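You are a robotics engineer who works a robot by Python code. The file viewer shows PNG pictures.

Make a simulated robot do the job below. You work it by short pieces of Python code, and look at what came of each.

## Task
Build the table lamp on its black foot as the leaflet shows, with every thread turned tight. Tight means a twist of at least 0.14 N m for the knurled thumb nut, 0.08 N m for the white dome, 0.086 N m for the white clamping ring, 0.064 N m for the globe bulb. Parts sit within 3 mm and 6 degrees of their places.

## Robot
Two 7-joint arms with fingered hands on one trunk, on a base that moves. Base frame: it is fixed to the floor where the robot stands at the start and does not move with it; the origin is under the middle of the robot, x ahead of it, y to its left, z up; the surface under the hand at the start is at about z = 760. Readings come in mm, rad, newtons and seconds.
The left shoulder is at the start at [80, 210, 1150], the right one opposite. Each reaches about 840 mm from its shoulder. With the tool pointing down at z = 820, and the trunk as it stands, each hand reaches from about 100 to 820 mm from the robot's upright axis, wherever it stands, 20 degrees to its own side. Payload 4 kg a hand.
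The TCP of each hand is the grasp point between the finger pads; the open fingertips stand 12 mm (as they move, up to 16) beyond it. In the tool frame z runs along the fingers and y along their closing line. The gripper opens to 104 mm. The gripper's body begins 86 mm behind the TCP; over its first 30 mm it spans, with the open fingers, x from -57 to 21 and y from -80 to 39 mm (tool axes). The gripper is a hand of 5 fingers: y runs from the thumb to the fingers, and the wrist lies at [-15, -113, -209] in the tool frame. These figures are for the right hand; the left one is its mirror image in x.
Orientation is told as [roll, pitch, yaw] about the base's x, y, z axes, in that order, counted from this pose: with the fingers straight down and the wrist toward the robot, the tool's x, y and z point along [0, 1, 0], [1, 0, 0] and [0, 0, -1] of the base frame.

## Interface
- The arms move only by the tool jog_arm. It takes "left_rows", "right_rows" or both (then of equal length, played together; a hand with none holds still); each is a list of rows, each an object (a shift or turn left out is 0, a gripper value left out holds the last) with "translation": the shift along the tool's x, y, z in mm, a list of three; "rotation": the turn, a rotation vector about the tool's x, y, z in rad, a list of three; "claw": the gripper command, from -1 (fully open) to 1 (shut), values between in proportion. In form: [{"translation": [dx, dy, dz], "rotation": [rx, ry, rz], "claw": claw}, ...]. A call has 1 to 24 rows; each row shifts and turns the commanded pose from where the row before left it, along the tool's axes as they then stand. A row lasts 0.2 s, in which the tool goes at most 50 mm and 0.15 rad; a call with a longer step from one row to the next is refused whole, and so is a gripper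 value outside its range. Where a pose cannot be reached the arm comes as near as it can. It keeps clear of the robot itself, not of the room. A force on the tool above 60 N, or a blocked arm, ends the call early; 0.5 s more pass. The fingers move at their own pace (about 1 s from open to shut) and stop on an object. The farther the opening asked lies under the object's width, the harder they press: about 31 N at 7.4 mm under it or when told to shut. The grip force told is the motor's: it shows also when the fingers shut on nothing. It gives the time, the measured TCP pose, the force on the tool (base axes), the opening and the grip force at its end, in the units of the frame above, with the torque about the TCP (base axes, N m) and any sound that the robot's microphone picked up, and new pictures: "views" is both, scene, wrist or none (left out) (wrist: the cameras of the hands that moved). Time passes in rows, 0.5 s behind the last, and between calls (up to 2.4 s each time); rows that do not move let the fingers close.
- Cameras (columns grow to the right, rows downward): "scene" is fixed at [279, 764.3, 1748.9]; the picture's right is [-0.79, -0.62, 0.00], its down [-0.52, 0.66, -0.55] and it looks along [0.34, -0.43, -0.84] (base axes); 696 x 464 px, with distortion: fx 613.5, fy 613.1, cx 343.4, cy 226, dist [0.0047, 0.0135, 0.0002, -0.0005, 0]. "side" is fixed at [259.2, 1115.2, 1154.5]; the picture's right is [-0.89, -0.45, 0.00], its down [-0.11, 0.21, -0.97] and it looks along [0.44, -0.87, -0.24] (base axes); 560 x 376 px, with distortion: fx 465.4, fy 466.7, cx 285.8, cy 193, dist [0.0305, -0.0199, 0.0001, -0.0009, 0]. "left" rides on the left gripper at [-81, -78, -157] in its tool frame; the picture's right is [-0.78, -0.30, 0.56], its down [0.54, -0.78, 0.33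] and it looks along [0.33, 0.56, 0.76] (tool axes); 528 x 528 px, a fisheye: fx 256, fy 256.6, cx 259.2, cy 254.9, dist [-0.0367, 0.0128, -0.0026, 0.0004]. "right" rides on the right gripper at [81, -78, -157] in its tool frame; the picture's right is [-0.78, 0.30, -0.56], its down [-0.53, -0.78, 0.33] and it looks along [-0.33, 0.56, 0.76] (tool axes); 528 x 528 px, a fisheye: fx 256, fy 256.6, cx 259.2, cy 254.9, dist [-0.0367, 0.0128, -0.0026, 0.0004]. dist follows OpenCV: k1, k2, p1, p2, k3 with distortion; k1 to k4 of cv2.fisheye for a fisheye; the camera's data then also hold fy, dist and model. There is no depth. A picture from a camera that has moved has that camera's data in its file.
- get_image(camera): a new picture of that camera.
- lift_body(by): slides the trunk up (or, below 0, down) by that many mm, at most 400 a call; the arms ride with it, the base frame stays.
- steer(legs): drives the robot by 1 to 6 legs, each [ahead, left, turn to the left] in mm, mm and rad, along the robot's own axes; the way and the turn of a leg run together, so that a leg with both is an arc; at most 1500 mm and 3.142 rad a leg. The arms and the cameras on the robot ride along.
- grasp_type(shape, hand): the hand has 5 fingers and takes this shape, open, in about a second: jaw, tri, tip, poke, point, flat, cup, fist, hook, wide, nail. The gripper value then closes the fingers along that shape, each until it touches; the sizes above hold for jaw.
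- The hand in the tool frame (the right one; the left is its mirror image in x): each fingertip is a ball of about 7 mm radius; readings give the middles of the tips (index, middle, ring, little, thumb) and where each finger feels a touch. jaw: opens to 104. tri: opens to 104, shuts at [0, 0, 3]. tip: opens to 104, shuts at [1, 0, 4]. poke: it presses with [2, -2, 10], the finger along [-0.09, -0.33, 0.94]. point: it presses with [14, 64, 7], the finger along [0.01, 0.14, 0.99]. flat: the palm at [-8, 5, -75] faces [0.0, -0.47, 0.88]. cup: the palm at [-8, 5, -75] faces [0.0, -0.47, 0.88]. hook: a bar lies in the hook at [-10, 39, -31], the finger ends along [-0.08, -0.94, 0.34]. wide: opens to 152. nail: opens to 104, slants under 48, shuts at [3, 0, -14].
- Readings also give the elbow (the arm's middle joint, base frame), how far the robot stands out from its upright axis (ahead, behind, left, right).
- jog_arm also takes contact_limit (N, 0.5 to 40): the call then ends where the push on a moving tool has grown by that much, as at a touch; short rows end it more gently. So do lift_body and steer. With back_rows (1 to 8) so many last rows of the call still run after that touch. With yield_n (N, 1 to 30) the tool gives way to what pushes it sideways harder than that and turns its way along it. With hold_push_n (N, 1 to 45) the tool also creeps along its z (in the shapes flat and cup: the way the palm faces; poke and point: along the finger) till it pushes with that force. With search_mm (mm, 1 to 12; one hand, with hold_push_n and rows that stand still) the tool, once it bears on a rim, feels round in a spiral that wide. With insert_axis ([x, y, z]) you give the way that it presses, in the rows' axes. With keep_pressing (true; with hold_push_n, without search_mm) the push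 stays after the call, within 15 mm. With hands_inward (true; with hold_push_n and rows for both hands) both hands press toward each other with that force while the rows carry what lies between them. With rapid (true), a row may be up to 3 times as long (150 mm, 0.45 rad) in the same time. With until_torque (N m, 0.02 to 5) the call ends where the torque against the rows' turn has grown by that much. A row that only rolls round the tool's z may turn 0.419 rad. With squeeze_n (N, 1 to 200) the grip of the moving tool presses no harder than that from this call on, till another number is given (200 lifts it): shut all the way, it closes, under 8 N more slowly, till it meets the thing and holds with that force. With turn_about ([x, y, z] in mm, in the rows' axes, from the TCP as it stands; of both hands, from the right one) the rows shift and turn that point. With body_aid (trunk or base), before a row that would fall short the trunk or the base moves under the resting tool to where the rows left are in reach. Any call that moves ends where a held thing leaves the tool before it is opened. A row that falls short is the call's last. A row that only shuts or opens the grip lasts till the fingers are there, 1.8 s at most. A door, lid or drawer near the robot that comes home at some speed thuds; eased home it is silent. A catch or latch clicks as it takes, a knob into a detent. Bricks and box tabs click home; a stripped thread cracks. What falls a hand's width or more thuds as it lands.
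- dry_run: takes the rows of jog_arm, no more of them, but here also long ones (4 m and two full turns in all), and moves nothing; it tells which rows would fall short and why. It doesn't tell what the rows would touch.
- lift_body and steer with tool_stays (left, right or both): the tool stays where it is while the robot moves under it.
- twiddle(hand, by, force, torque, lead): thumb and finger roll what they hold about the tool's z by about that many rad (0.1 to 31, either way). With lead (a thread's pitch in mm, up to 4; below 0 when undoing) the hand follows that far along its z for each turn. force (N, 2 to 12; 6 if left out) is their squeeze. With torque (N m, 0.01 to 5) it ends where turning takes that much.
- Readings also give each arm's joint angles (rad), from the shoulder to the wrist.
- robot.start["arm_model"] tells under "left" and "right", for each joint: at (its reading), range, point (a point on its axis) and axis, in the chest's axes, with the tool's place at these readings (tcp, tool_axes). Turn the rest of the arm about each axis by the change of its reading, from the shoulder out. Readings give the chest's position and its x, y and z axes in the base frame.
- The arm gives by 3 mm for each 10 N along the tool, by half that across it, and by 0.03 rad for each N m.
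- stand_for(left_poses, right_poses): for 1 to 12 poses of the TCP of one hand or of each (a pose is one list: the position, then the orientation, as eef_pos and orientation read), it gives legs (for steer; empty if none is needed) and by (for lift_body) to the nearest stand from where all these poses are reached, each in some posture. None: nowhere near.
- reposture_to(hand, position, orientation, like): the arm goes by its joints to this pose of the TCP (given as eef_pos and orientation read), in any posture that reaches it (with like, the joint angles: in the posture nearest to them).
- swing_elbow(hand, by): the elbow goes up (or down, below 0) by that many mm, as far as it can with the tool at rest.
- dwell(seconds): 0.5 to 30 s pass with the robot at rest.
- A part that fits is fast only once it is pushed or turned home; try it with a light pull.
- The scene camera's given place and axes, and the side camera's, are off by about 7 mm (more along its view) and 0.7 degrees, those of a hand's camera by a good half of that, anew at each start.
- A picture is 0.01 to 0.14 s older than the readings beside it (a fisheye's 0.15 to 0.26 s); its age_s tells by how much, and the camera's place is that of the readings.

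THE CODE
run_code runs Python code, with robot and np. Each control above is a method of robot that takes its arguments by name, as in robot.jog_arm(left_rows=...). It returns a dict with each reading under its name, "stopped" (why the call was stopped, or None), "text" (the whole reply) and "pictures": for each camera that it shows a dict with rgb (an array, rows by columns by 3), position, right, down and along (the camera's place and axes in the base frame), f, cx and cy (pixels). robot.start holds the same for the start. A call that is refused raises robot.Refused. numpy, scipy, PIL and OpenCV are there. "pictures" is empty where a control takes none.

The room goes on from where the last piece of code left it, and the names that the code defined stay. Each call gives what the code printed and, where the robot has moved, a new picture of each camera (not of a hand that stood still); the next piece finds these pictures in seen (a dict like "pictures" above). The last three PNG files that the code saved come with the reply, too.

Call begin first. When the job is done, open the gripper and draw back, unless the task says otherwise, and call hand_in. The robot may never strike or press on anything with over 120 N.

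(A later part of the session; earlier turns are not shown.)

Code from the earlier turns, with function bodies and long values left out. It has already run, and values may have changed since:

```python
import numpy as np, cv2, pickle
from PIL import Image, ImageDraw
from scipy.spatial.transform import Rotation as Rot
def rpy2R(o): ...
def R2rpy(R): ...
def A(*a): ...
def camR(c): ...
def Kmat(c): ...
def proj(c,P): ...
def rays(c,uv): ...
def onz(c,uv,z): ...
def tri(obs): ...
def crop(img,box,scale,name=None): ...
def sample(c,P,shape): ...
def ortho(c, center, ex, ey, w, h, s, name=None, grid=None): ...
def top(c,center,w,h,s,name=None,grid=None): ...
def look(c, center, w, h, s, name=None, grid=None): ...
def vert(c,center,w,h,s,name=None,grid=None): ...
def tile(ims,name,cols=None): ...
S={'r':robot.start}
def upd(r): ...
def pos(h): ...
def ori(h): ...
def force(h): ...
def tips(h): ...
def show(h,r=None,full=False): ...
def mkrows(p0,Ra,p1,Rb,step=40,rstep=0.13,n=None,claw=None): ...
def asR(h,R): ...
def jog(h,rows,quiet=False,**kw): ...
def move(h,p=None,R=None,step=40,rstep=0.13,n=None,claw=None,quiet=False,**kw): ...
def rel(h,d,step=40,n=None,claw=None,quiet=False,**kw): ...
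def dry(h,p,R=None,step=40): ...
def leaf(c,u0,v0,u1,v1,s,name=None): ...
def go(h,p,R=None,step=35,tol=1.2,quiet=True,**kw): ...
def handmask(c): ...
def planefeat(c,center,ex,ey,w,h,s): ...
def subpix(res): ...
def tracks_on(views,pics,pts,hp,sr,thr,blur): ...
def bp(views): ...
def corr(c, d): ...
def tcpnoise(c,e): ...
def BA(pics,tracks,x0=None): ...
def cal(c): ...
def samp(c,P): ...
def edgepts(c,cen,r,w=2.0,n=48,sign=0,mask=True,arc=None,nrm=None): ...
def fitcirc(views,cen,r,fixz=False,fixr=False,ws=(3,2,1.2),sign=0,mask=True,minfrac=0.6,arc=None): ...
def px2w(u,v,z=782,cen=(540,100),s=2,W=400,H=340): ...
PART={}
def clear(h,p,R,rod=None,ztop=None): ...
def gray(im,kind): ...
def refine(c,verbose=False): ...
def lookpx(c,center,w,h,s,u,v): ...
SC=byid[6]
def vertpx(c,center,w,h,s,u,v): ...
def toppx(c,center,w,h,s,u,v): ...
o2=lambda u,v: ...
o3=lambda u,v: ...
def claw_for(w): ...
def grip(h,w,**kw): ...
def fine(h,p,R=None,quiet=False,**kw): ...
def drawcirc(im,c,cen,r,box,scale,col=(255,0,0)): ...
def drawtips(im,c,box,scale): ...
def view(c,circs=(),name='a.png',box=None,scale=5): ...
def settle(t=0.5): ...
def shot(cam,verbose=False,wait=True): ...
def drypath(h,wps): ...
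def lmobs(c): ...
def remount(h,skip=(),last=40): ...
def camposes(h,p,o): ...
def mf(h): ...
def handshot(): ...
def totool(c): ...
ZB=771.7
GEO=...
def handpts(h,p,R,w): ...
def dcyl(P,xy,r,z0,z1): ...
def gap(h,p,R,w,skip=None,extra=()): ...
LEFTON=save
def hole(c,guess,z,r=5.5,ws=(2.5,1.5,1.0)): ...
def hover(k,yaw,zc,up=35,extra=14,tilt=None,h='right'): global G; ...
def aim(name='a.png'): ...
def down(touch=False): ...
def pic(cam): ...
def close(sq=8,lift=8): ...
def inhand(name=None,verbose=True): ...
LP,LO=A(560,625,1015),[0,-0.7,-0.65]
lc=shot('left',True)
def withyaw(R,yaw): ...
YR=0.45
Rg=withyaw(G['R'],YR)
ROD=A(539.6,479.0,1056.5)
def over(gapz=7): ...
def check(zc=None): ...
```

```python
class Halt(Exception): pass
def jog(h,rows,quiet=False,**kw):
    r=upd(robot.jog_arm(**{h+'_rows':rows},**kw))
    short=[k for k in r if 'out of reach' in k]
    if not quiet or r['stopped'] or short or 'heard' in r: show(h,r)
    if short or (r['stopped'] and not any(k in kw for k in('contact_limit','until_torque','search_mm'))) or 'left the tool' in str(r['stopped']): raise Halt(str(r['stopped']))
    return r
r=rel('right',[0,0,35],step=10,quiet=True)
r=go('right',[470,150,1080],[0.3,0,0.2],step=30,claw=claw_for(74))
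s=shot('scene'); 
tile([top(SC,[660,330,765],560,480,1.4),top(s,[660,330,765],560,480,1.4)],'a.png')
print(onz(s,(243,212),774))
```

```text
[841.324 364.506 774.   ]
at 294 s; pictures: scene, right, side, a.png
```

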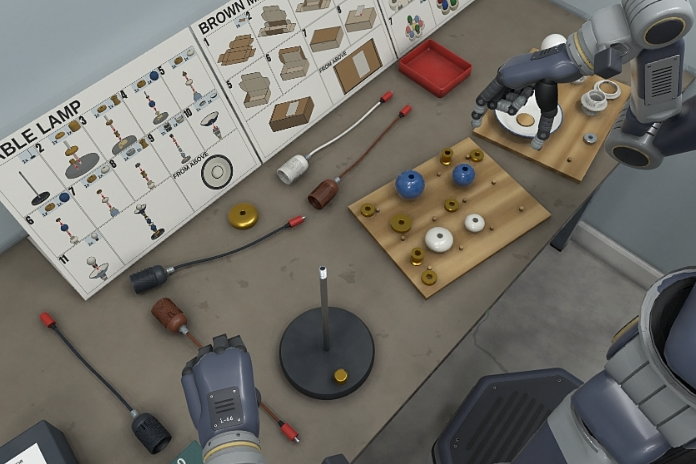

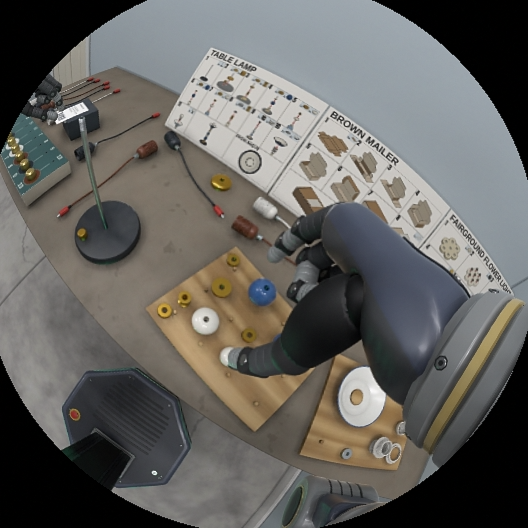

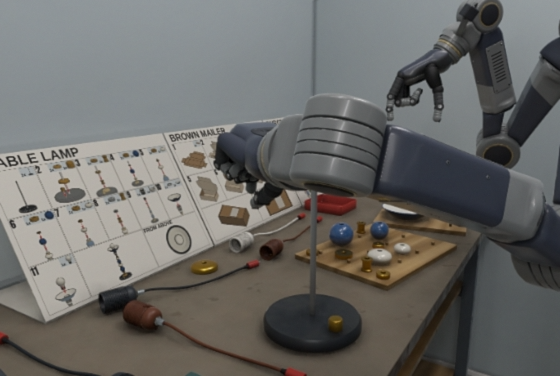

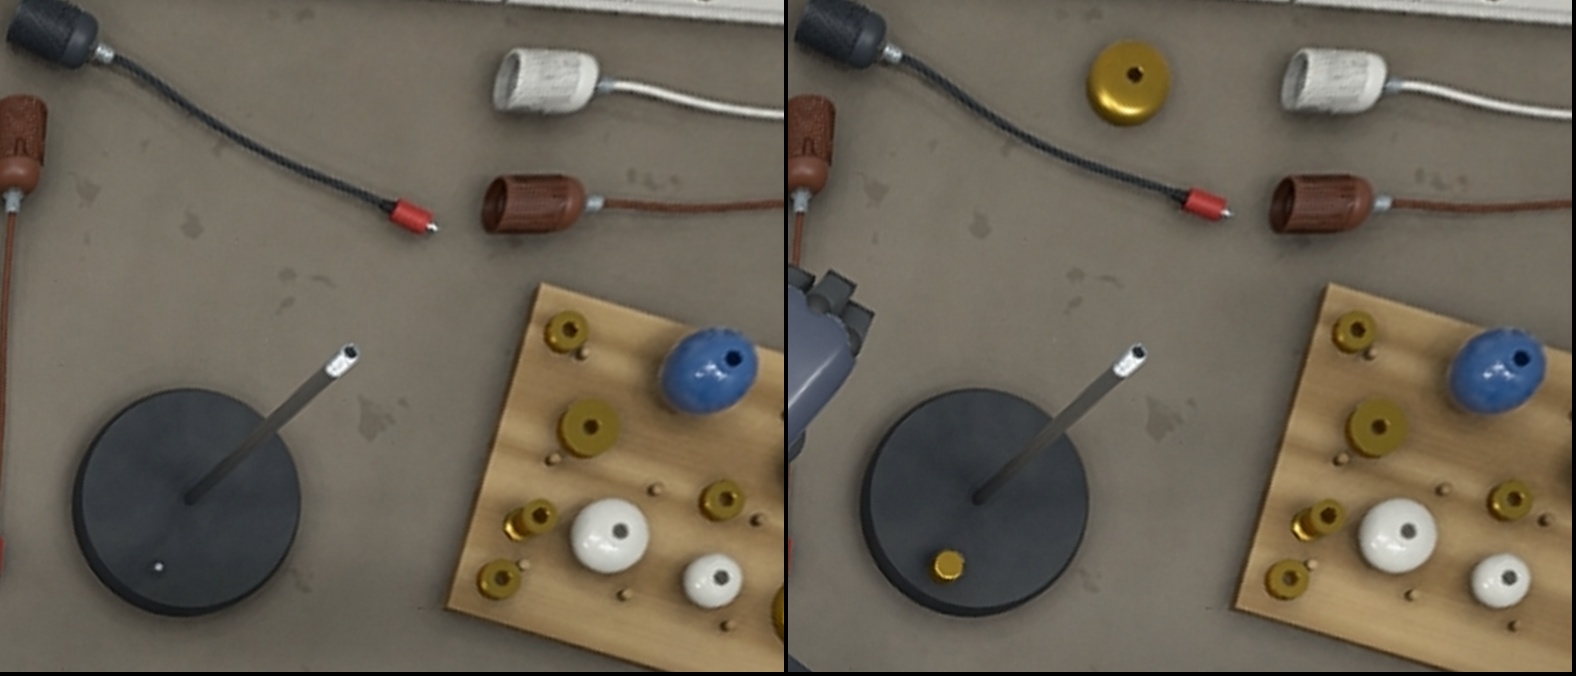

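```python
r=go('left',[520,640,1120],LO,step=25)
r=go('right',[520,20,1080],[0,0,0.0],step=30); show('right',full=True)
r=upd(robot.steer(legs=[[35,210,0]])); print(r['stopped'],r['robot x, y, heading'])
r=upd(robot.lift_body(by=-70)); show('right',full=True); show('left',full=True)
drypath('right',[([720,300,900],[0,0,0.1]),([841,365,830],[0,0,0.1]),([841,365,772],None)])
```

```text
right t 296.5 pos [518.9, 22.0, 1079.3] rpy [-0.002, 0.003, 0.001] F [0.8, -0.5, 1.0] T [0.02, 0.0, -0.01] open 73.2 grip 0.0 stop None
    {"right joints allow a turn about the tool's z of": [1.571, -3.491]}
    tips [[-0.4, 44.0, 4.3], [-9.6, -4.6, -48.1], [-26.0, -7.4, -54.7], [-36.9, -8.8, -61.9], [-0.2, -44.5, 2.4]] q [0.911, 0.981, -0.979, 2.183, 0.747, -1.895, 0.679] elbow [300.0, -178.8, 1076.2] chest [87.3, 231.2, 1250.8]
None [119.8, 436.7, 0.007]
right t 300.2 pos [553.3, 229.3, 1009.9] rpy [-0.001, 0.001, 0.001] F [0.3, 0.0, -0.1] T [0.01, -0.02, 0.01] open 73.2 grip 0.0 stop None
    tips [[-0.4, 44.0, 4.3], [-9.6, -4.6, -48.1], [-26.0, -7.4, -54.7], [-36.9, -8.8, -61.9], [-0.2, -44.5, 2.4]] q [0.909, 0.983, -0.977, 2.183, 0.749, -1.895, 0.679] elbow [335.7, 23.9, 1006.0] chest [121.0, 439.1, 1182.5]
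left t 300.2 pos [554.4, 848.0, 1049.9] rpy [0.005, -0.698, -0.655] F [-0.4, 0.8, -0.7] T [0.01, -0.02, 0.0] open 7.8 grip 0.0 stop None
    tips [[-1.4, 11.1, 3.9], [7.8, -3.6, -47.2], [25.0, -8.1, -54.9], [36.3, -7.3, -62.3], [0.6, -12.2, 2.8]] q [1.26, 0.686, -0.267, 1.58, 1.606, -1.71, -0.923] elbow [246.0, 816.1, 937.8] chest [121.0, 439.1, 1182.5]
every row is in reach
at 300 s; pictures: scene, right, left, side
```

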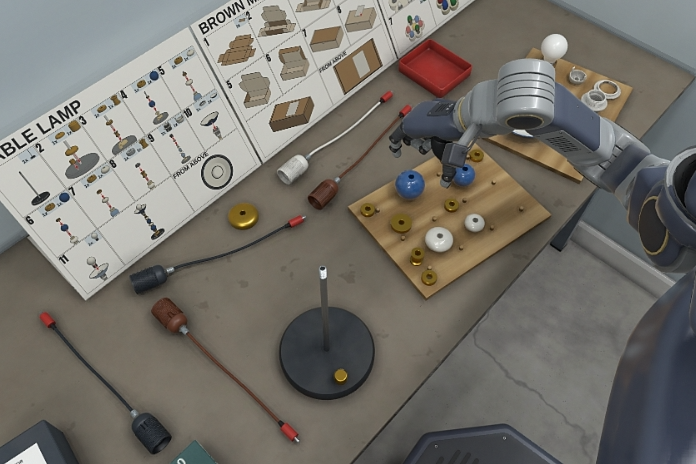

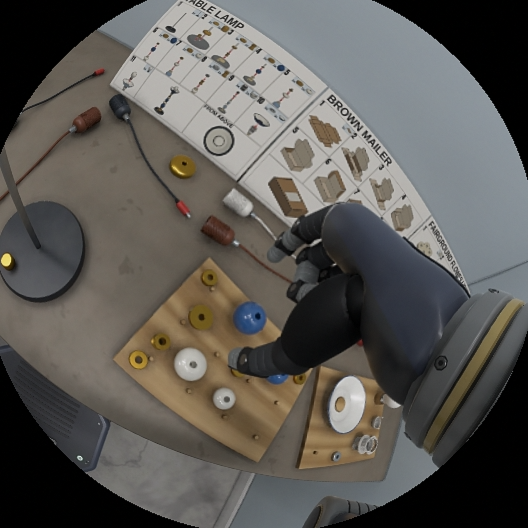

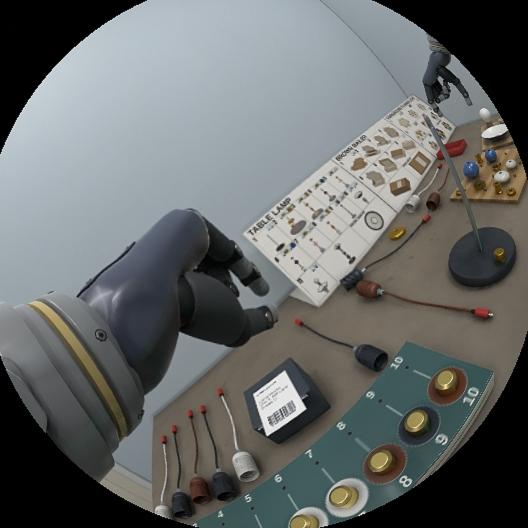

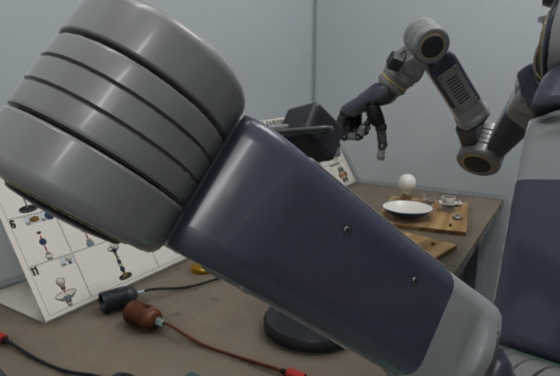

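```python
r=go('right',[720,290,900],[0,0,0.1],step=25); show('right',full=True)
r=go('right',[835,360,830],[0,0,0.1],step=20); show('right',full=True)
ZT=760.5
G={'k':'cap','R':rpy2R([0,0,0.1]),'zc':8+ZT-ZB,'h':'right','ztop':ZT+15.5}
PART['cap'][:2]=841,366
c=aim()
print(gap('right',[*PART['dA'][:2],793],[0,0,0.1],72,'dA'),[(y,)+gap('right',[*PART['dA'][:2],787.4],[0.6,0,y],70,'dA',extra=[('brown',(755,235),25,802)]) for y in (-0.6,-0.3,0,0.3,0.6,0.9,1.2)])
```

```text
right t 302.5 pos [719.2, 289.1, 898.6] rpy [-0.004, 0.0, 0.1] F [0.3, -1.3, 0.3] T [-0.02, 0.01, 0.0] open 73.2 grip 0.1 stop None
    {"right joints allow a turn about the tool's z of": [2.269, -2.094]}
    tips [[-0.4, 44.0, 4.3], [-9.6, -4.6, -48.1], [-26.0, -7.4, -54.7], [-36.9, -8.8, -61.9], [-0.2, -44.5, 2.4]] q [0.593, 0.97, -1.127, 1.494, 0.565, -1.328, 0.541] elbow [392.1, 78.8, 1005.0] chest [122.5, 439.3, 1181.2]
right t 304.6 pos [836.4, 360.8, 831.4] rpy [0.001, -0.003, 0.104] F [-0.4, -0.5, 0.9] T [0.0, -0.03, -0.02] open 73.2 grip 0.0 stop None
    {"right joints allow a turn about the tool's z of": [0.873, -0.873]}
    tips [[-0.4, 44.0, 4.3], [-9.6, -4.6, -48.1], [-26.0, -7.4, -54.7], [-36.9, -8.8, -61.9], [-0.2, -44.5, 2.4]] q [0.119, 1.122, -1.045, 0.698, 0.616, -0.932, 0.473] elbow [463.5, 181.6, 1041.7] chest [122.5, 440.2, 1181.0]
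refine n 44 table 3 e [-0.348  0.165  0.248  1.175  1.6    0.476] sd [0.083 0.077 0.128]
hole [840.454 367.067 776.      5.387] 0.11 vs [841.    366.    787.096] to go [  5.529   5.637 -60.354] rot err [-0.001  0.    -0.002]
(np.float64(2.1), 'wide') [(-0.6, np.float64(-11.8), 'bigB'), (-0.3, np.float64(1.0), 'bigB'), (0, np.float64(1.8), 'wide'), (0.3, np.float64(0.5), 'wide'), (0.6, np.float64(6.6), 'wide'), (0.9, np.float64(6.9), 'bigB'), (1.2, np.float64(2.9), 'brown')]
at 305 s; pictures: scene, right, side, a.png
```

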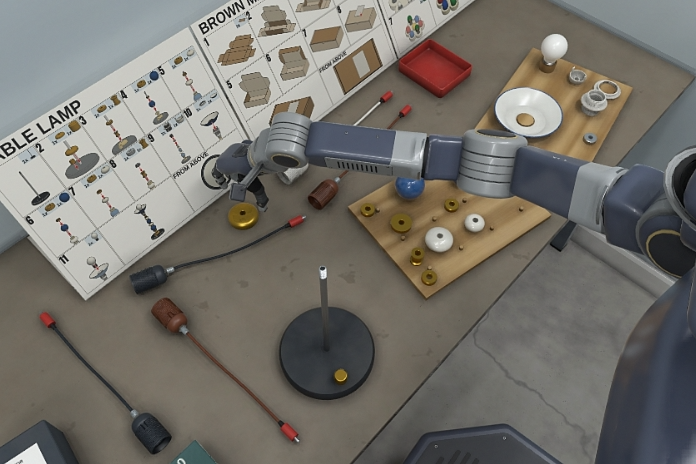

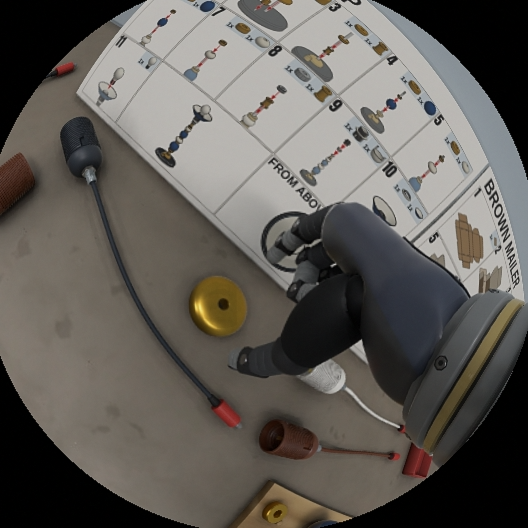

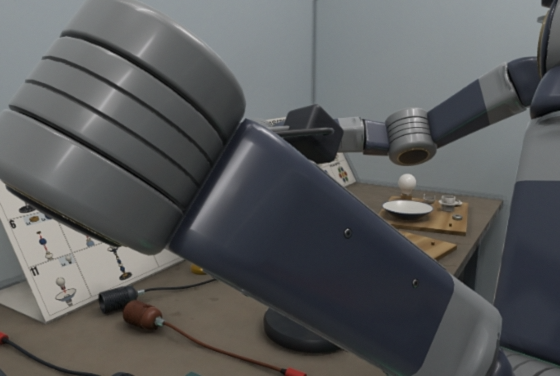

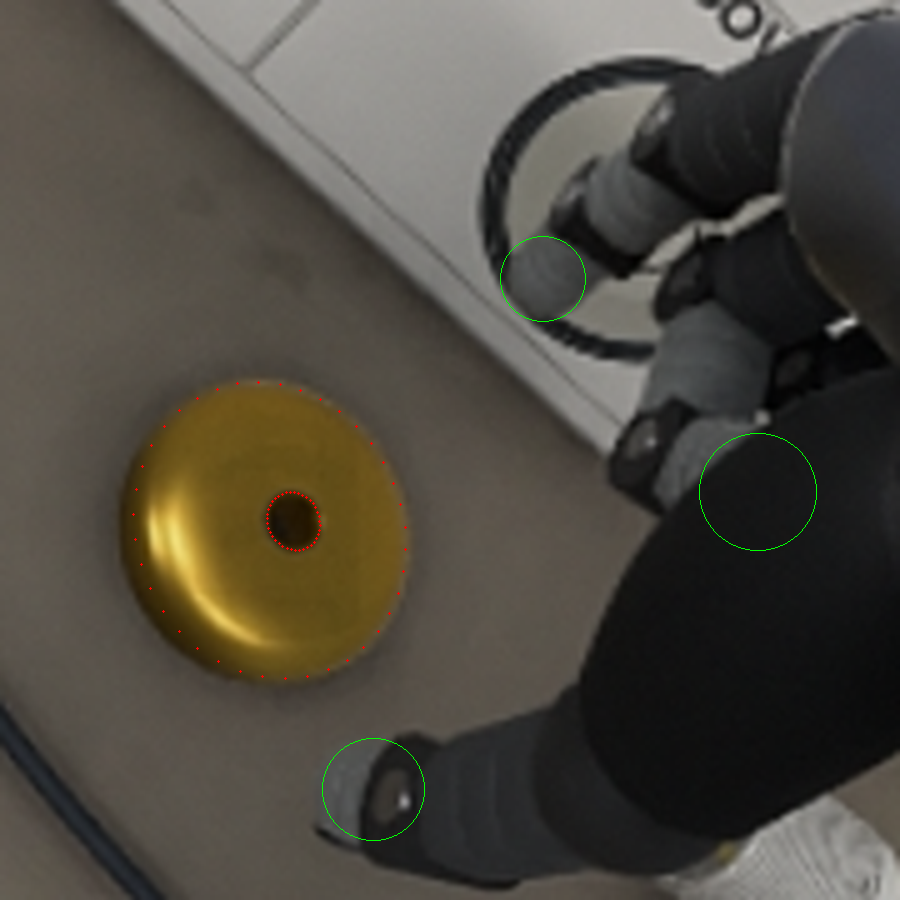

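```python
c=down(True)
d=G['d']; r=rel('right',[d[0],d[1],0.3],n=1,quiet=True)
r=grip('right',63,quiet=True)
r=jog('right',[{},{},{}],hold_push_n=3,quiet=True)
dA=PART['dA']
drypath('right',[([835,367,806],None),([690,290,806],[0,0,0.5]),([dA[0],dA[1],806],[0,0,0.7])])
```

```text
refine n 23 table 1 e [ 0.077  0.188 -0.369 -0.506 -1.371  4.096] sd [0.126 0.113 0.166]
hole [840.346 367.418 776.      5.291] 0.11 vs [841.    366.    787.096] to go [-0.603 -1.742 -4.297] rot err [-0.002  0.005 -0.005]
right t 312.5 pos [841.6, 365.9, 772.2] rpy [0.0, 0.0, 0.101] F [-0.3, 0.5, -0.1] T [0.0, 0.01, 0.0] open 73.2 grip 0.0 stop stopped in row 11 (right hand): the force on the tool changed by as much as was asked; the commanded pose now lies on the row's line, as far along as the tool got
    {"right joints allow a turn about the tool's z of": [0.524, -0.524], 'stopped in row 11 (right hand)': "the force on the tool changed by as much as was asked; the commanded pose now lies on the row's line, as far along as the tool got"}
touch [841.6 365.9 772.2] [-0.18 -0.37  0.3 ]
refine n 23 table 1 e [ 0.638 -0.306 -0.061 -1.113 -0.811  3.426] sd [0.121 0.113 0.16 ]
hole [840.302 367.459 776.      5.298] 0.19 vs [841.    366.    787.096] to go [0.745 0.593 0.563] rot err [-0.001  0.005 -0.005]
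every row is in reach
at 316 s; pictures: scene, right, side, a.png
```

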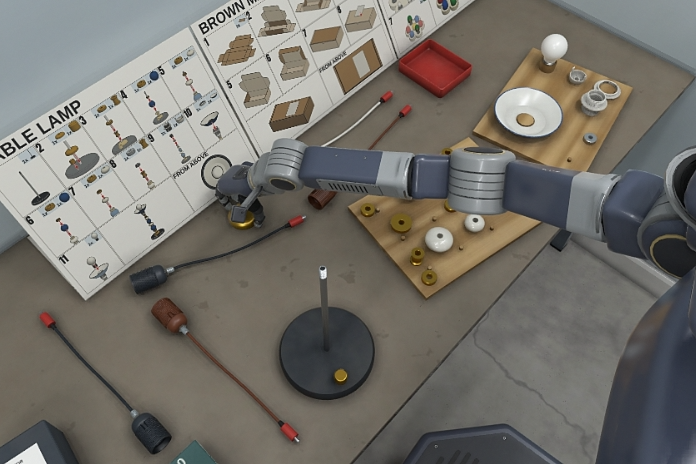

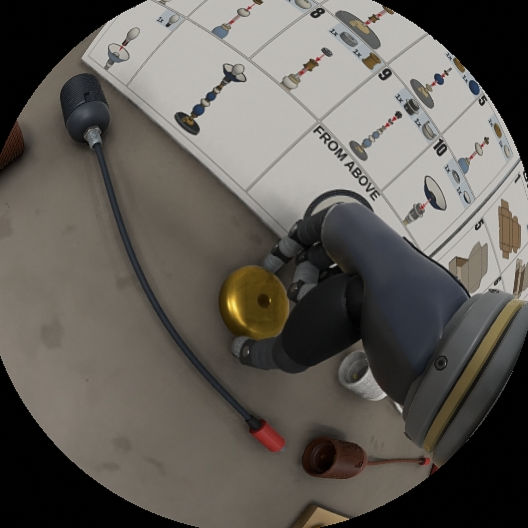

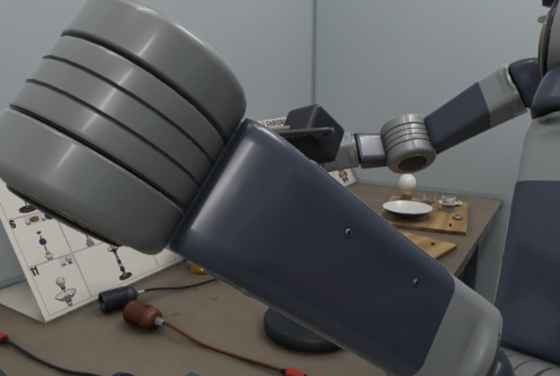

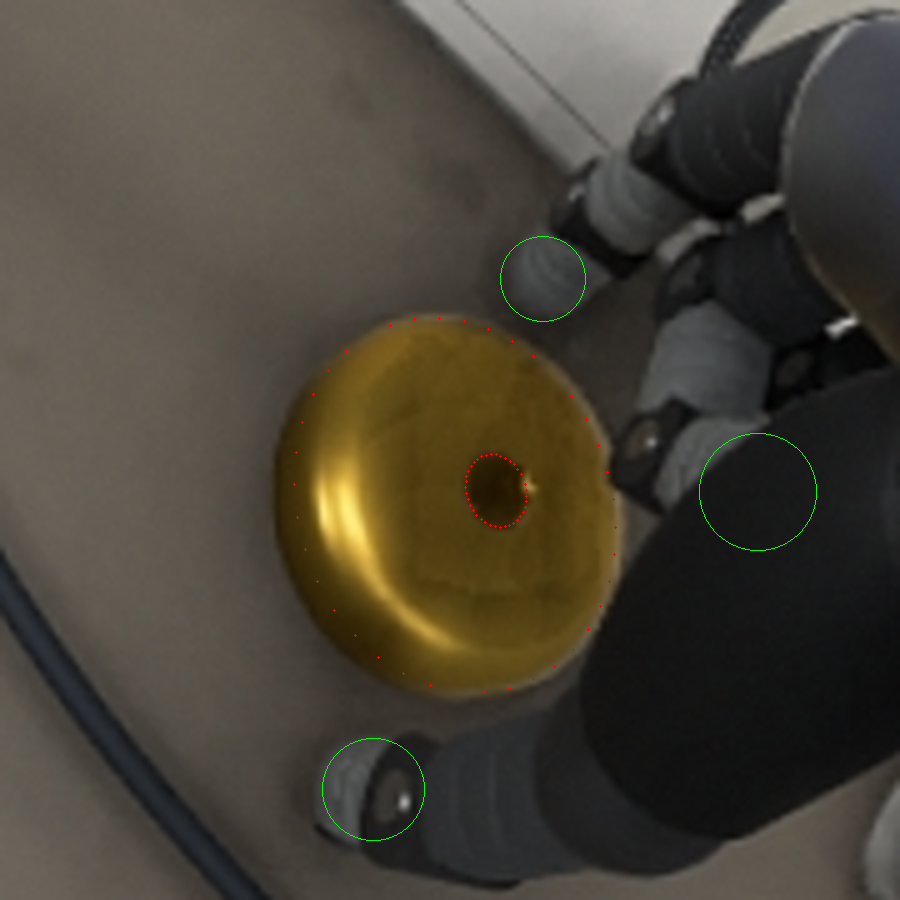

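```python
r=jog('right',[{'claw':1}],squeeze_n=6,hold_push_n=3)
p=pos('right');R=ori('right'); R1=rpy2R([0,0,0.45]);R2=rpy2R([0,0,0.7]); z=806
rows=mkrows(p,R,A(p[0],p[1],z),R,n=4)+mkrows(A(p[0],p[1],z),R,A(700,290,z),R1,n=6)+mkrows(A(700,290,z),R1,A(dA[0],dA[1],z),R2,n=4)
r=jog('right',rows)
G['hl']=A(0,0.4,-3.2); im=inhand('a.png'); print(dA[:2]-G['hole'][:2])
```

```text
right t 316.9 pos [842.6, 367.1, 772.0] rpy [0.007, -0.003, 0.101] F [1.0, -0.2, 1.9] T [0.07, -0.06, -0.01] open 52.8 grip 5.6 stop None
    {'right_touch': [[0.8, 30.3, 6.2], None, None, None, [0.1, -30.3, 3.7]], "right joints allow a turn about the tool's z of": [0.524, -0.349]}
right t 321.0 pos [656.7, 211.1, 806.6] rpy [0.0, -0.001, 0.698] F [-0.8, -0.9, 2.9] T [0.0, 0.01, -0.01] open 29.1 grip 5.6 stop stopped in row 14 (right hand): the held thing left the tool; the commanded pose is now the measured one
    {'right_touch': [[4.1, 18.0, 10.8], None, None, None, [3.8, -22.5, 11.7]], "right joints allow a turn about the tool's z of": [2.269, -2.269], 'stopped in row 14 (right hand)': 'the held thing left the tool; the commanded pose is now the measured one'}
Traceback (most recent call last):
  File "code64", line 5, in <module>
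    r=jog('right',rows)
  File "code60", line 7, in jog
    if short or (r['stopped'] and not any(k in kw for k in('contact_limit','until_torque','search_mm'))) or 'left the tool' in str(r['stopped']): raise Halt(str(r['stopped']))
                                                                                                                                                  ^^^^^^^^^^^^^^^^^^^^^^^^^^^^^
Halt: stopped in row 14 (right hand): the held thing left the tool; the commanded pose is now the measured one
at 321 s; pictures: scene, right, side
```

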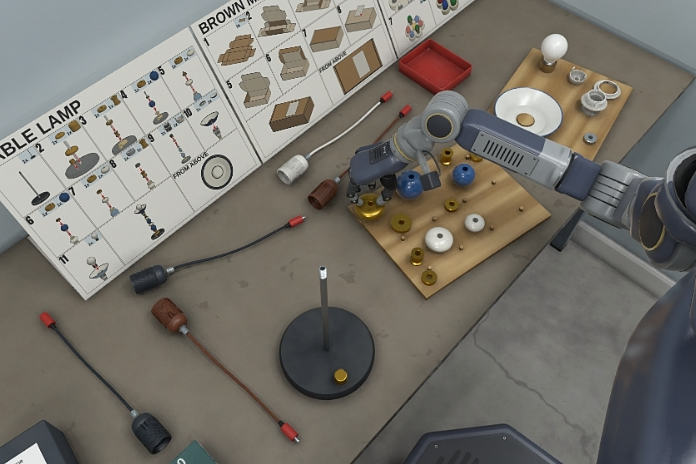

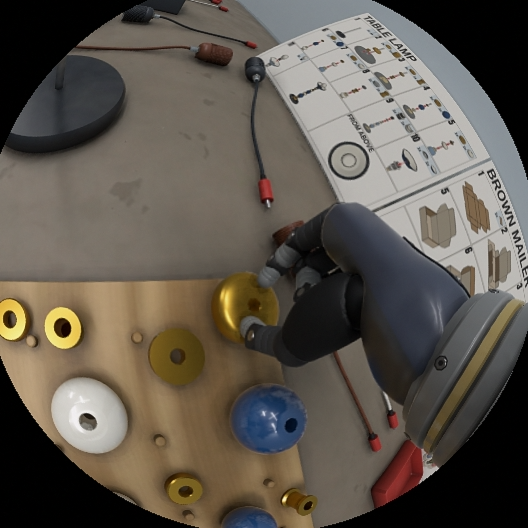

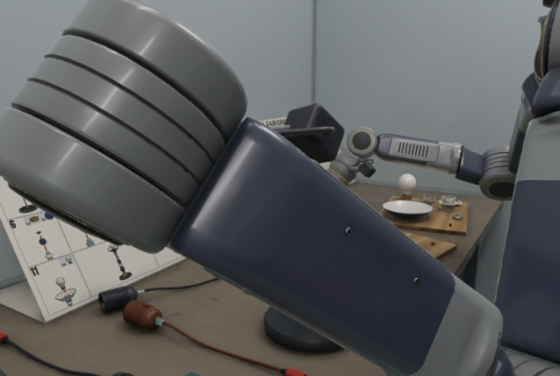

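```python
r=grip('right',60); r=rel('right',[0,0,25],step=8,claw=claw_for(74),quiet=True)
c=shot('right',True); x,e=hole(c,PART['dA'],797.2,ws=(5,3,1.5,1)); print(x,e,PART['dA'])
s=shot('scene'); sd=shot('side')
tile([view(c,[(x[:3],x[3]),(x[:3]-A(0,0,15.5),28.3)],None,scale=4),look(s,[658,213,785],100,100,7.2)],'a.png')
```

```text
right t 322.2 pos [656.5, 211.1, 805.2] rpy [0.001, -0.001, 0.698] F [0.1, 0.8, -0.2] T [-0.01, 0.0, 0.0] open 60.4 grip 0.0 stop None
    {'left_mean force': [0.18, 0.11, 0.07], 'right_mean force': [-0.28, 0.0, 0.96], "right joints allow a turn about the tool's z of": [2.269, -2.269]}
refine n 75 table 6 e [ 0.507  0.084  1.427  1.51  -0.856  0.264] sd [0.145 0.151 0.215]
[655.371 209.438 797.2     5.551] 0.18382039640271497 [658.233 213.062 781.653   5.383]
at 325 s; pictures: scene, right, side, a.png
```

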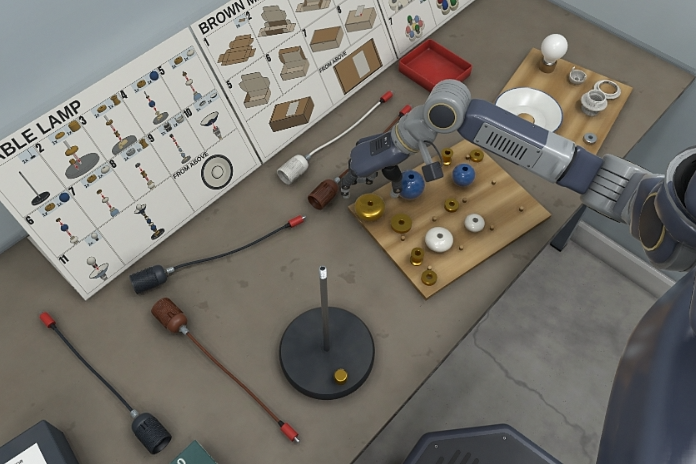

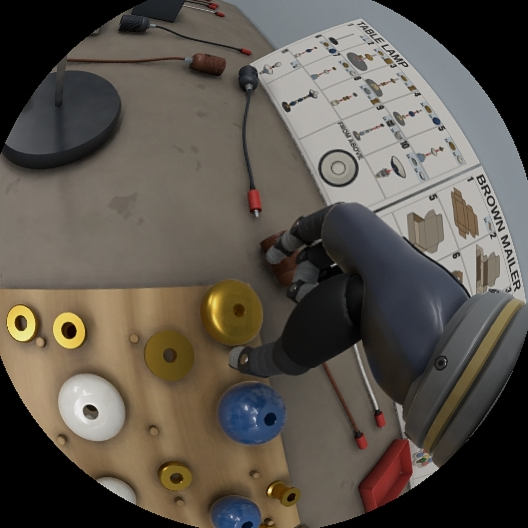

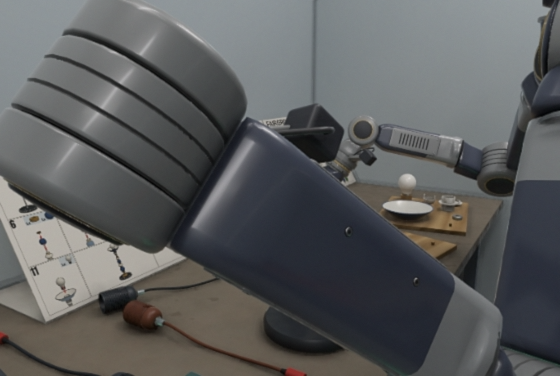

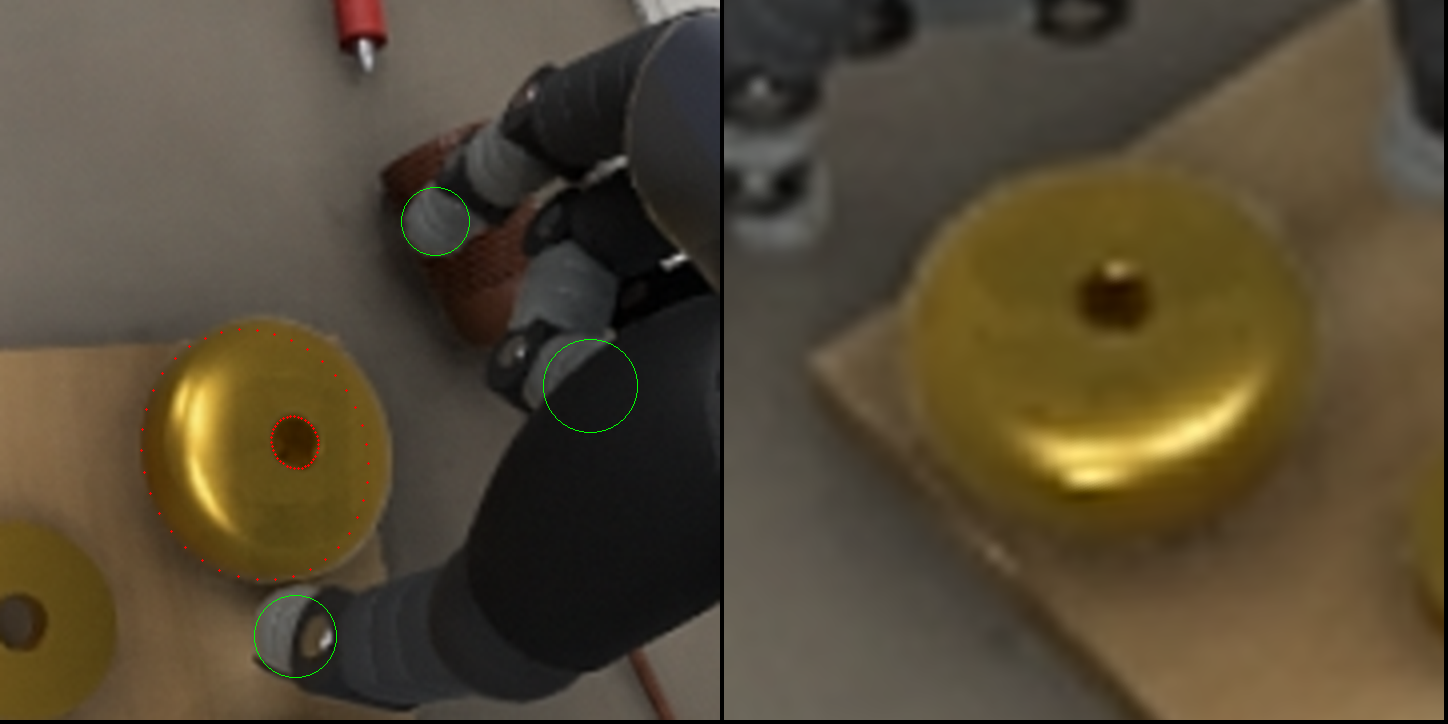

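```python
PART['cap'][:2]=x[:2]
r=go('right',[640,330,960],[0,0,0.3],step=25)
r=upd(robot.lift_body(by=40))
r=upd(robot.steer(legs=[[-15,-150,0]])); print(r['stopped'],r['robot x, y, heading']); show('left',full=True); show('right',full=True)
r=go('left',LP,LO,step=20); show('left',full=True)
print([(y,)+gap('right',[*PART['cap'][:2],787],[0.6,0,y],70,'dA',extra=[('brown',(755,235),25,802)]) for y in (0.5,0.6,0.7,0.8,0.9,1.0)])
Rt=rpy2R([0.6,0,0.75])
drypath('right',[([657,208,900],Rt),([657,208,787],Rt)])
```

```text
None [108.4, 287.4, 0.006]
left t 330.2 pos [539.7, 696.8, 1088.5] rpy [0.003, -0.697, -0.654] F [0.2, 0.3, 0.4] T [-0.02, 0.03, -0.02] open 7.8 grip 0.1 stop None
    tips [[-1.4, 11.1, 3.9], [7.8, -3.6, -47.2], [25.0, -8.1, -54.9], [36.3, -7.3, -62.3], [0.6, -12.2, 2.8]] q [1.258, 0.686, -0.265, 1.583, 1.606, -1.71, -0.918] elbow [232.0, 666.6, 977.3] chest [107.2, 287.8, 1220.9]
right t 330.2 pos [625.9, 179.2, 1000.4] rpy [-0.003, 0.001, 0.305] F [-0.4, -0.3, -0.6] T [0.01, -0.01, -0.02] open 74.1 grip 0.1 stop None
    tips [[-0.2, 44.1, 3.7], [-7.4, -4.1, -46.7], [-24.5, -6.7, -55.1], [-36.4, -8.5, -61.5], [0.0, -45.4, 2.6]] q [0.623, 0.998, -1.094, 1.817, 0.693, -1.546, 0.515] elbow [377.5, -79.8, 1052.8] chest [107.2, 287.8, 1220.9]
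left t 332.0 pos [562.1, 625.3, 1016.8] rpy [0.006, -0.697, -0.652] F [-0.1, 1.4, -0.2] T [0.02, -0.01, 0.01] open 7.8 grip 0.0 stop None
    {"left joints allow a turn about the tool's z of": [2.443, -2.269]}
    tips [[-1.4, 11.1, 3.9], [7.8, -3.6, -47.2], [25.0, -8.1, -54.9], [36.3, -7.3, -62.3], [0.6, -12.2, 2.8]] q [1.176, 0.401, -0.333, 1.719, 1.463, -1.58, -1.037] elbow [213.6, 594.3, 937.3] chest [107.2, 287.8, 1220.9]
[(0.5, np.float64(1.8), 'wide'), (0.6, np.float64(5.0), 'wide'), (0.7, np.float64(6.5), 'bigB'), (0.8, np.float64(4.3), 'bigB'), (0.9, np.float64(2.7), 'bigB'), (1.0, np.float64(2.1), 'bigB')]
every row is in reach
at 332 s; pictures: scene, right, left, side
```

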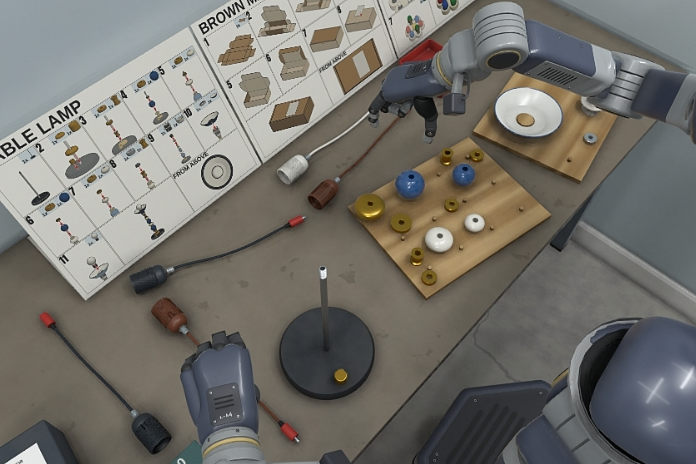

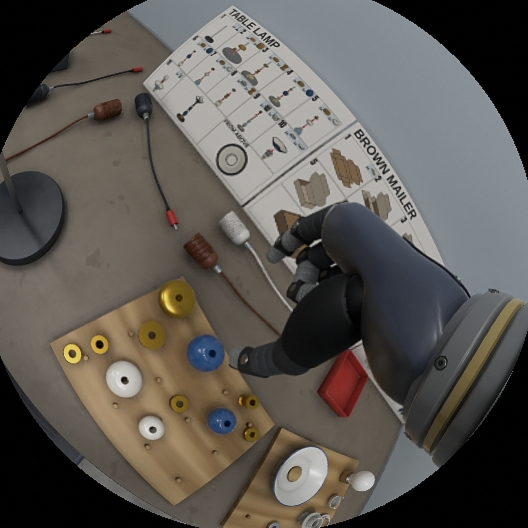

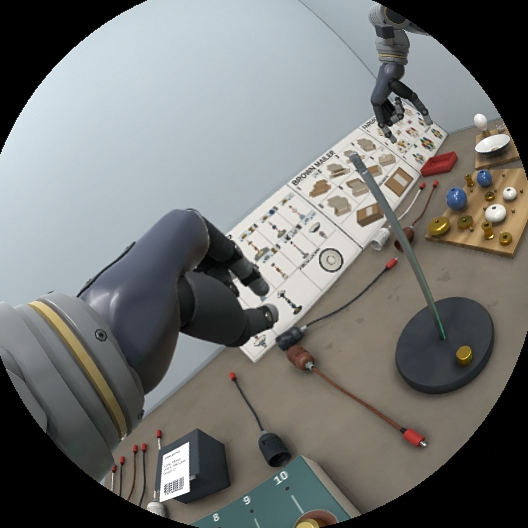

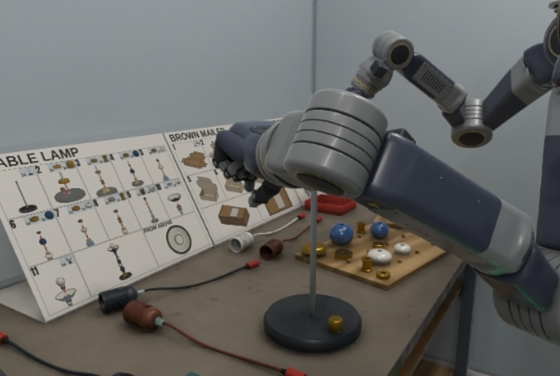

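```python
TILT=0.56
def hover(k,yaw,zc,up=35,extra=14,tilt=None,h='right',base=None,pitch=-0.012):
    global G
    tilt=TILT if tilt is None else tilt; base=ZB if base is None else base
    R=rpy2R([tilt,pitch,yaw]); r0,hh,_=GEO[k]; tgt=A(*PART[k][:2],base+zc)-R[:,2]*3.2
    G={'k':k,'R':R,'zc':zc+base-ZB,'h':h,'ztop':base+hh,'hh':hh}
    p=pos(h); zs=max(890,tgt[2]+up)
    if p[2]<zs-5 and np.linalg.norm(p[:2]-tgt[:2])>15: go(h,[p[0],p[1],zs],step=25)
    rows=mkrows(pos(h),ori(h),A(tgt[0],tgt[1],zs),R)
    d=robot.dry_run(**{h+'_rows':rows[:24]})
    if not d['text'].startswith('every'): raise Halt(d['text'])
    r=go(h,[tgt[0],tgt[1],zs],R,claw=claw_for(2*r0+extra))
    r=fine(h,tgt+A(0,0,up),R,step=20,quiet=True); show(h); print('elbow',r[h+'_elbow'],'q',r[h+'_joint angles'])
    return aim()
c=hover('cap',0.66,2.8,up=40,base=781.7)
c=down(False)
```

```text
right t 334.9 pos [655.2, 207.9, 827.0] rpy [0.563, -0.009, 0.654] F [0.6, 0.1, -0.3] T [0.03, 0.03, 0.01] open 71.5 grip 0.1 stop None
    {"right joints allow a turn about the tool's z of": [2.443, -0.698]}
elbow [344.9, -37.6, 989.1] q [0.543, 0.75, -0.929, 1.016, 1.358, -1.164, -0.436]
refine n 69 table 5 e [-1.167 -0.068  0.74   0.263 -0.174 -1.467] sd [0.207 0.195 0.229]
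hole [655.308 209.818 797.2     5.64 ] 0.1 vs [655.371 209.438 787.096] to go [  1.8     0.303 -42.011] rot err [-0.001 -0.001  0.007]
refine n 59 table 5 e [-0.7   -0.467  1.344  0.134 -2.027 -3.413] sd [0.184 0.191 0.211]
hole [655.365 209.72  797.2     5.656] 0.1 vs [655.371 209.438 787.096] to go [ 0.459 -1.072 -4.661] rot err [-0.001 -0.     0.007]
right t 338.9 pos [657.6, 206.2, 786.2] rpy [0.561, -0.011, 0.654] F [0.1, -0.2, -0.4] T [-0.02, 0.0, 0.01] open 71.5 grip 0.0 stop None
    {"right joints allow a turn about the tool's z of": [2.269, -0.524]}
refine n 58 table 5 e [-0.84   1.805  0.972 -0.79   0.143 -1.862] sd [0.189 0.19  0.207]
hole [655.422 209.706 797.2     5.725] 0.1 vs [655.371 209.438 787.096] to go [-0.642  0.677 -0.133] rot err [-0.001 -0.001  0.007]
at 339 s; pictures: scene, right, side, a.png
```

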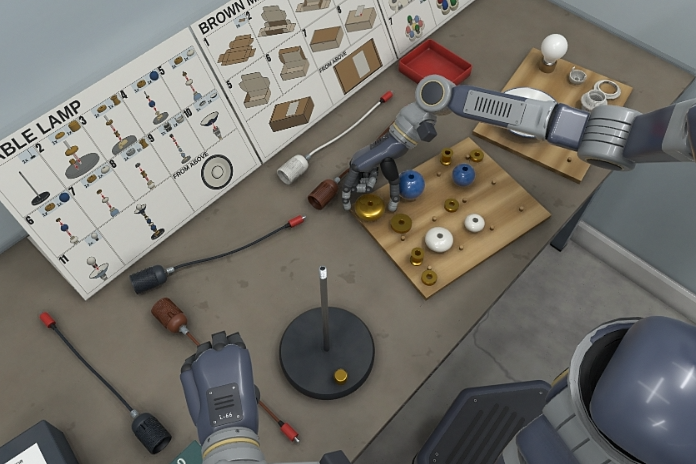

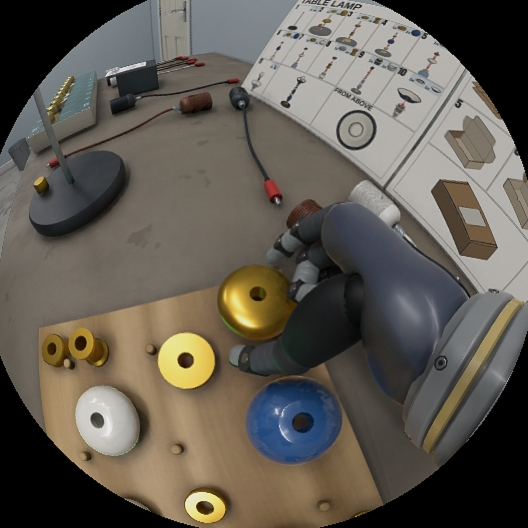

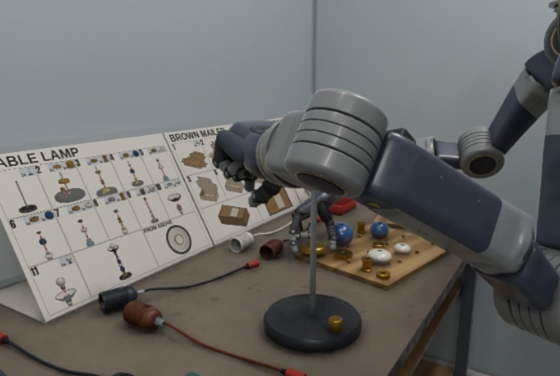

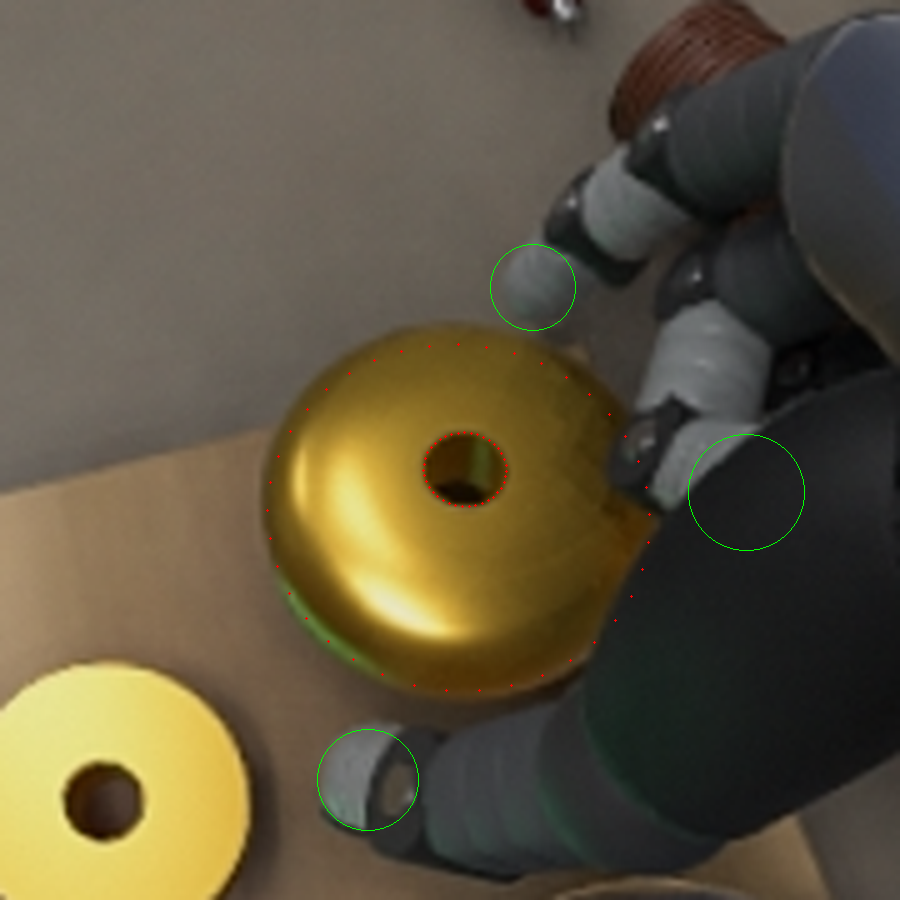

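```python
def inhand(name=None,verbose=True):
    h=G['h']; c=shot(h); k=G['k']
    g=c['tp']+c['tR']@G['hl']; x,e=hole(c,g,g[2])
    if x is None: print('no bore found'); return view(c,[(g,5.5)],name,scale=4)
    G['c']=c; G['hole']=x[:3]; loc=c['tR'].T@(x[:3]-c['tp']); G['loc']=loc
    if verbose: print('t',S['r']['time'],'in hand',loc,'r',round(x[3],2),'e',round(e,2),'world',x[:3],'tp',c['tp'],'open',S['r'][h+'_opening'],S['r'][h+'_gripper_force'])
    return view(c,[(x[:3],x[3]),(x[:3]-A(0,0,G['ztop']-ZB-G['zc']),GEO[k][0])],name,scale=4)
def creep(n=3,dt=3):
    ims=[]
    for i in range(n):
        upd(robot.dwell(seconds=dt)); print('   ',S['r'][G['h']+'_mean force'],S['r'].get(G['h']+'_touch')); ims.append(inhand())
    return ims
r=rel('right',[-0.6,0.6,0],n=1,quiet=True)
close(10,4)
ims=creep(3,3); tile([ims[0],ims[-1]],'b.png')
```

```text
right t 341.5 pos [657.8, 207.9, 787.4] rpy [0.561, -0.009, 0.654] F [-0.6, -0.2, 0.1] T [-0.01, 0.02, -0.03] open 51.6 grip 10.0 stop None
    {'left_mean force': [-0.14, -0.08, -0.05], 'right_mean force': [0.15, 0.12, -0.04], 'right_touch': [[-0.2, 27.3, 3.7], None, None, None, [0.3, -29.7, 3.0]], "right joints allow a turn about the tool's z of": [2.269, -0.524]}
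closed: hole local [ 6.77  -0.727 -7.89 ] [654.834 209.278 797.2     5.675] [ 0.23 -0.02 -0.28] 10.0
lifted [657.7 207.7 790.1] [-0.14  0.03 -0.65] 50.8 10.1 [[-1.1, 27.2, 4.2], None, None, None, [-0.1, -29.9, 1.9]]
t 344.4 in hand [ 7.137 -0.605 -7.657] r 5.6 e 0.1 world [654.522 209.967 800.992] tp [656.296 208.841 790.719] open 50.8 10.3
    [-0.18, -0.06, -0.63] [[0.5, 27.2, 3.3], None, None, None, [0.5, -30.2, 3.7]]
t 347.9 in hand [ 7.13  -0.596 -7.662] r 5.61 e 0.1 world [654.495 210.028 800.918] tp [656.258 208.904 790.645] open 50.8 10.2
    [0.16, 0.09, -0.56] [[0.0, 26.8, 5.1], None, None, None, [1.3, -30.6, 2.7]]
t 351.4 in hand [ 7.136 -0.62  -7.659] r 5.63 e 0.09 world [654.53  210.009 800.886] tp [656.315 208.894 790.613] open 50.8 10.3
    [-0.07, 0.21, -0.56] [[-0.3, 27.0, 3.9], None, None, None, [0.2, -30.4, 2.5]]
t 354.9 in hand [ 6.913 -0.713 -7.8  ] r 5.61 e 0.1 world [654.586 209.747 800.935] tp [656.284 208.899 790.662] open 51.1 10.5
at 355 s; pictures: scene, right, side, a.png, b.png
```

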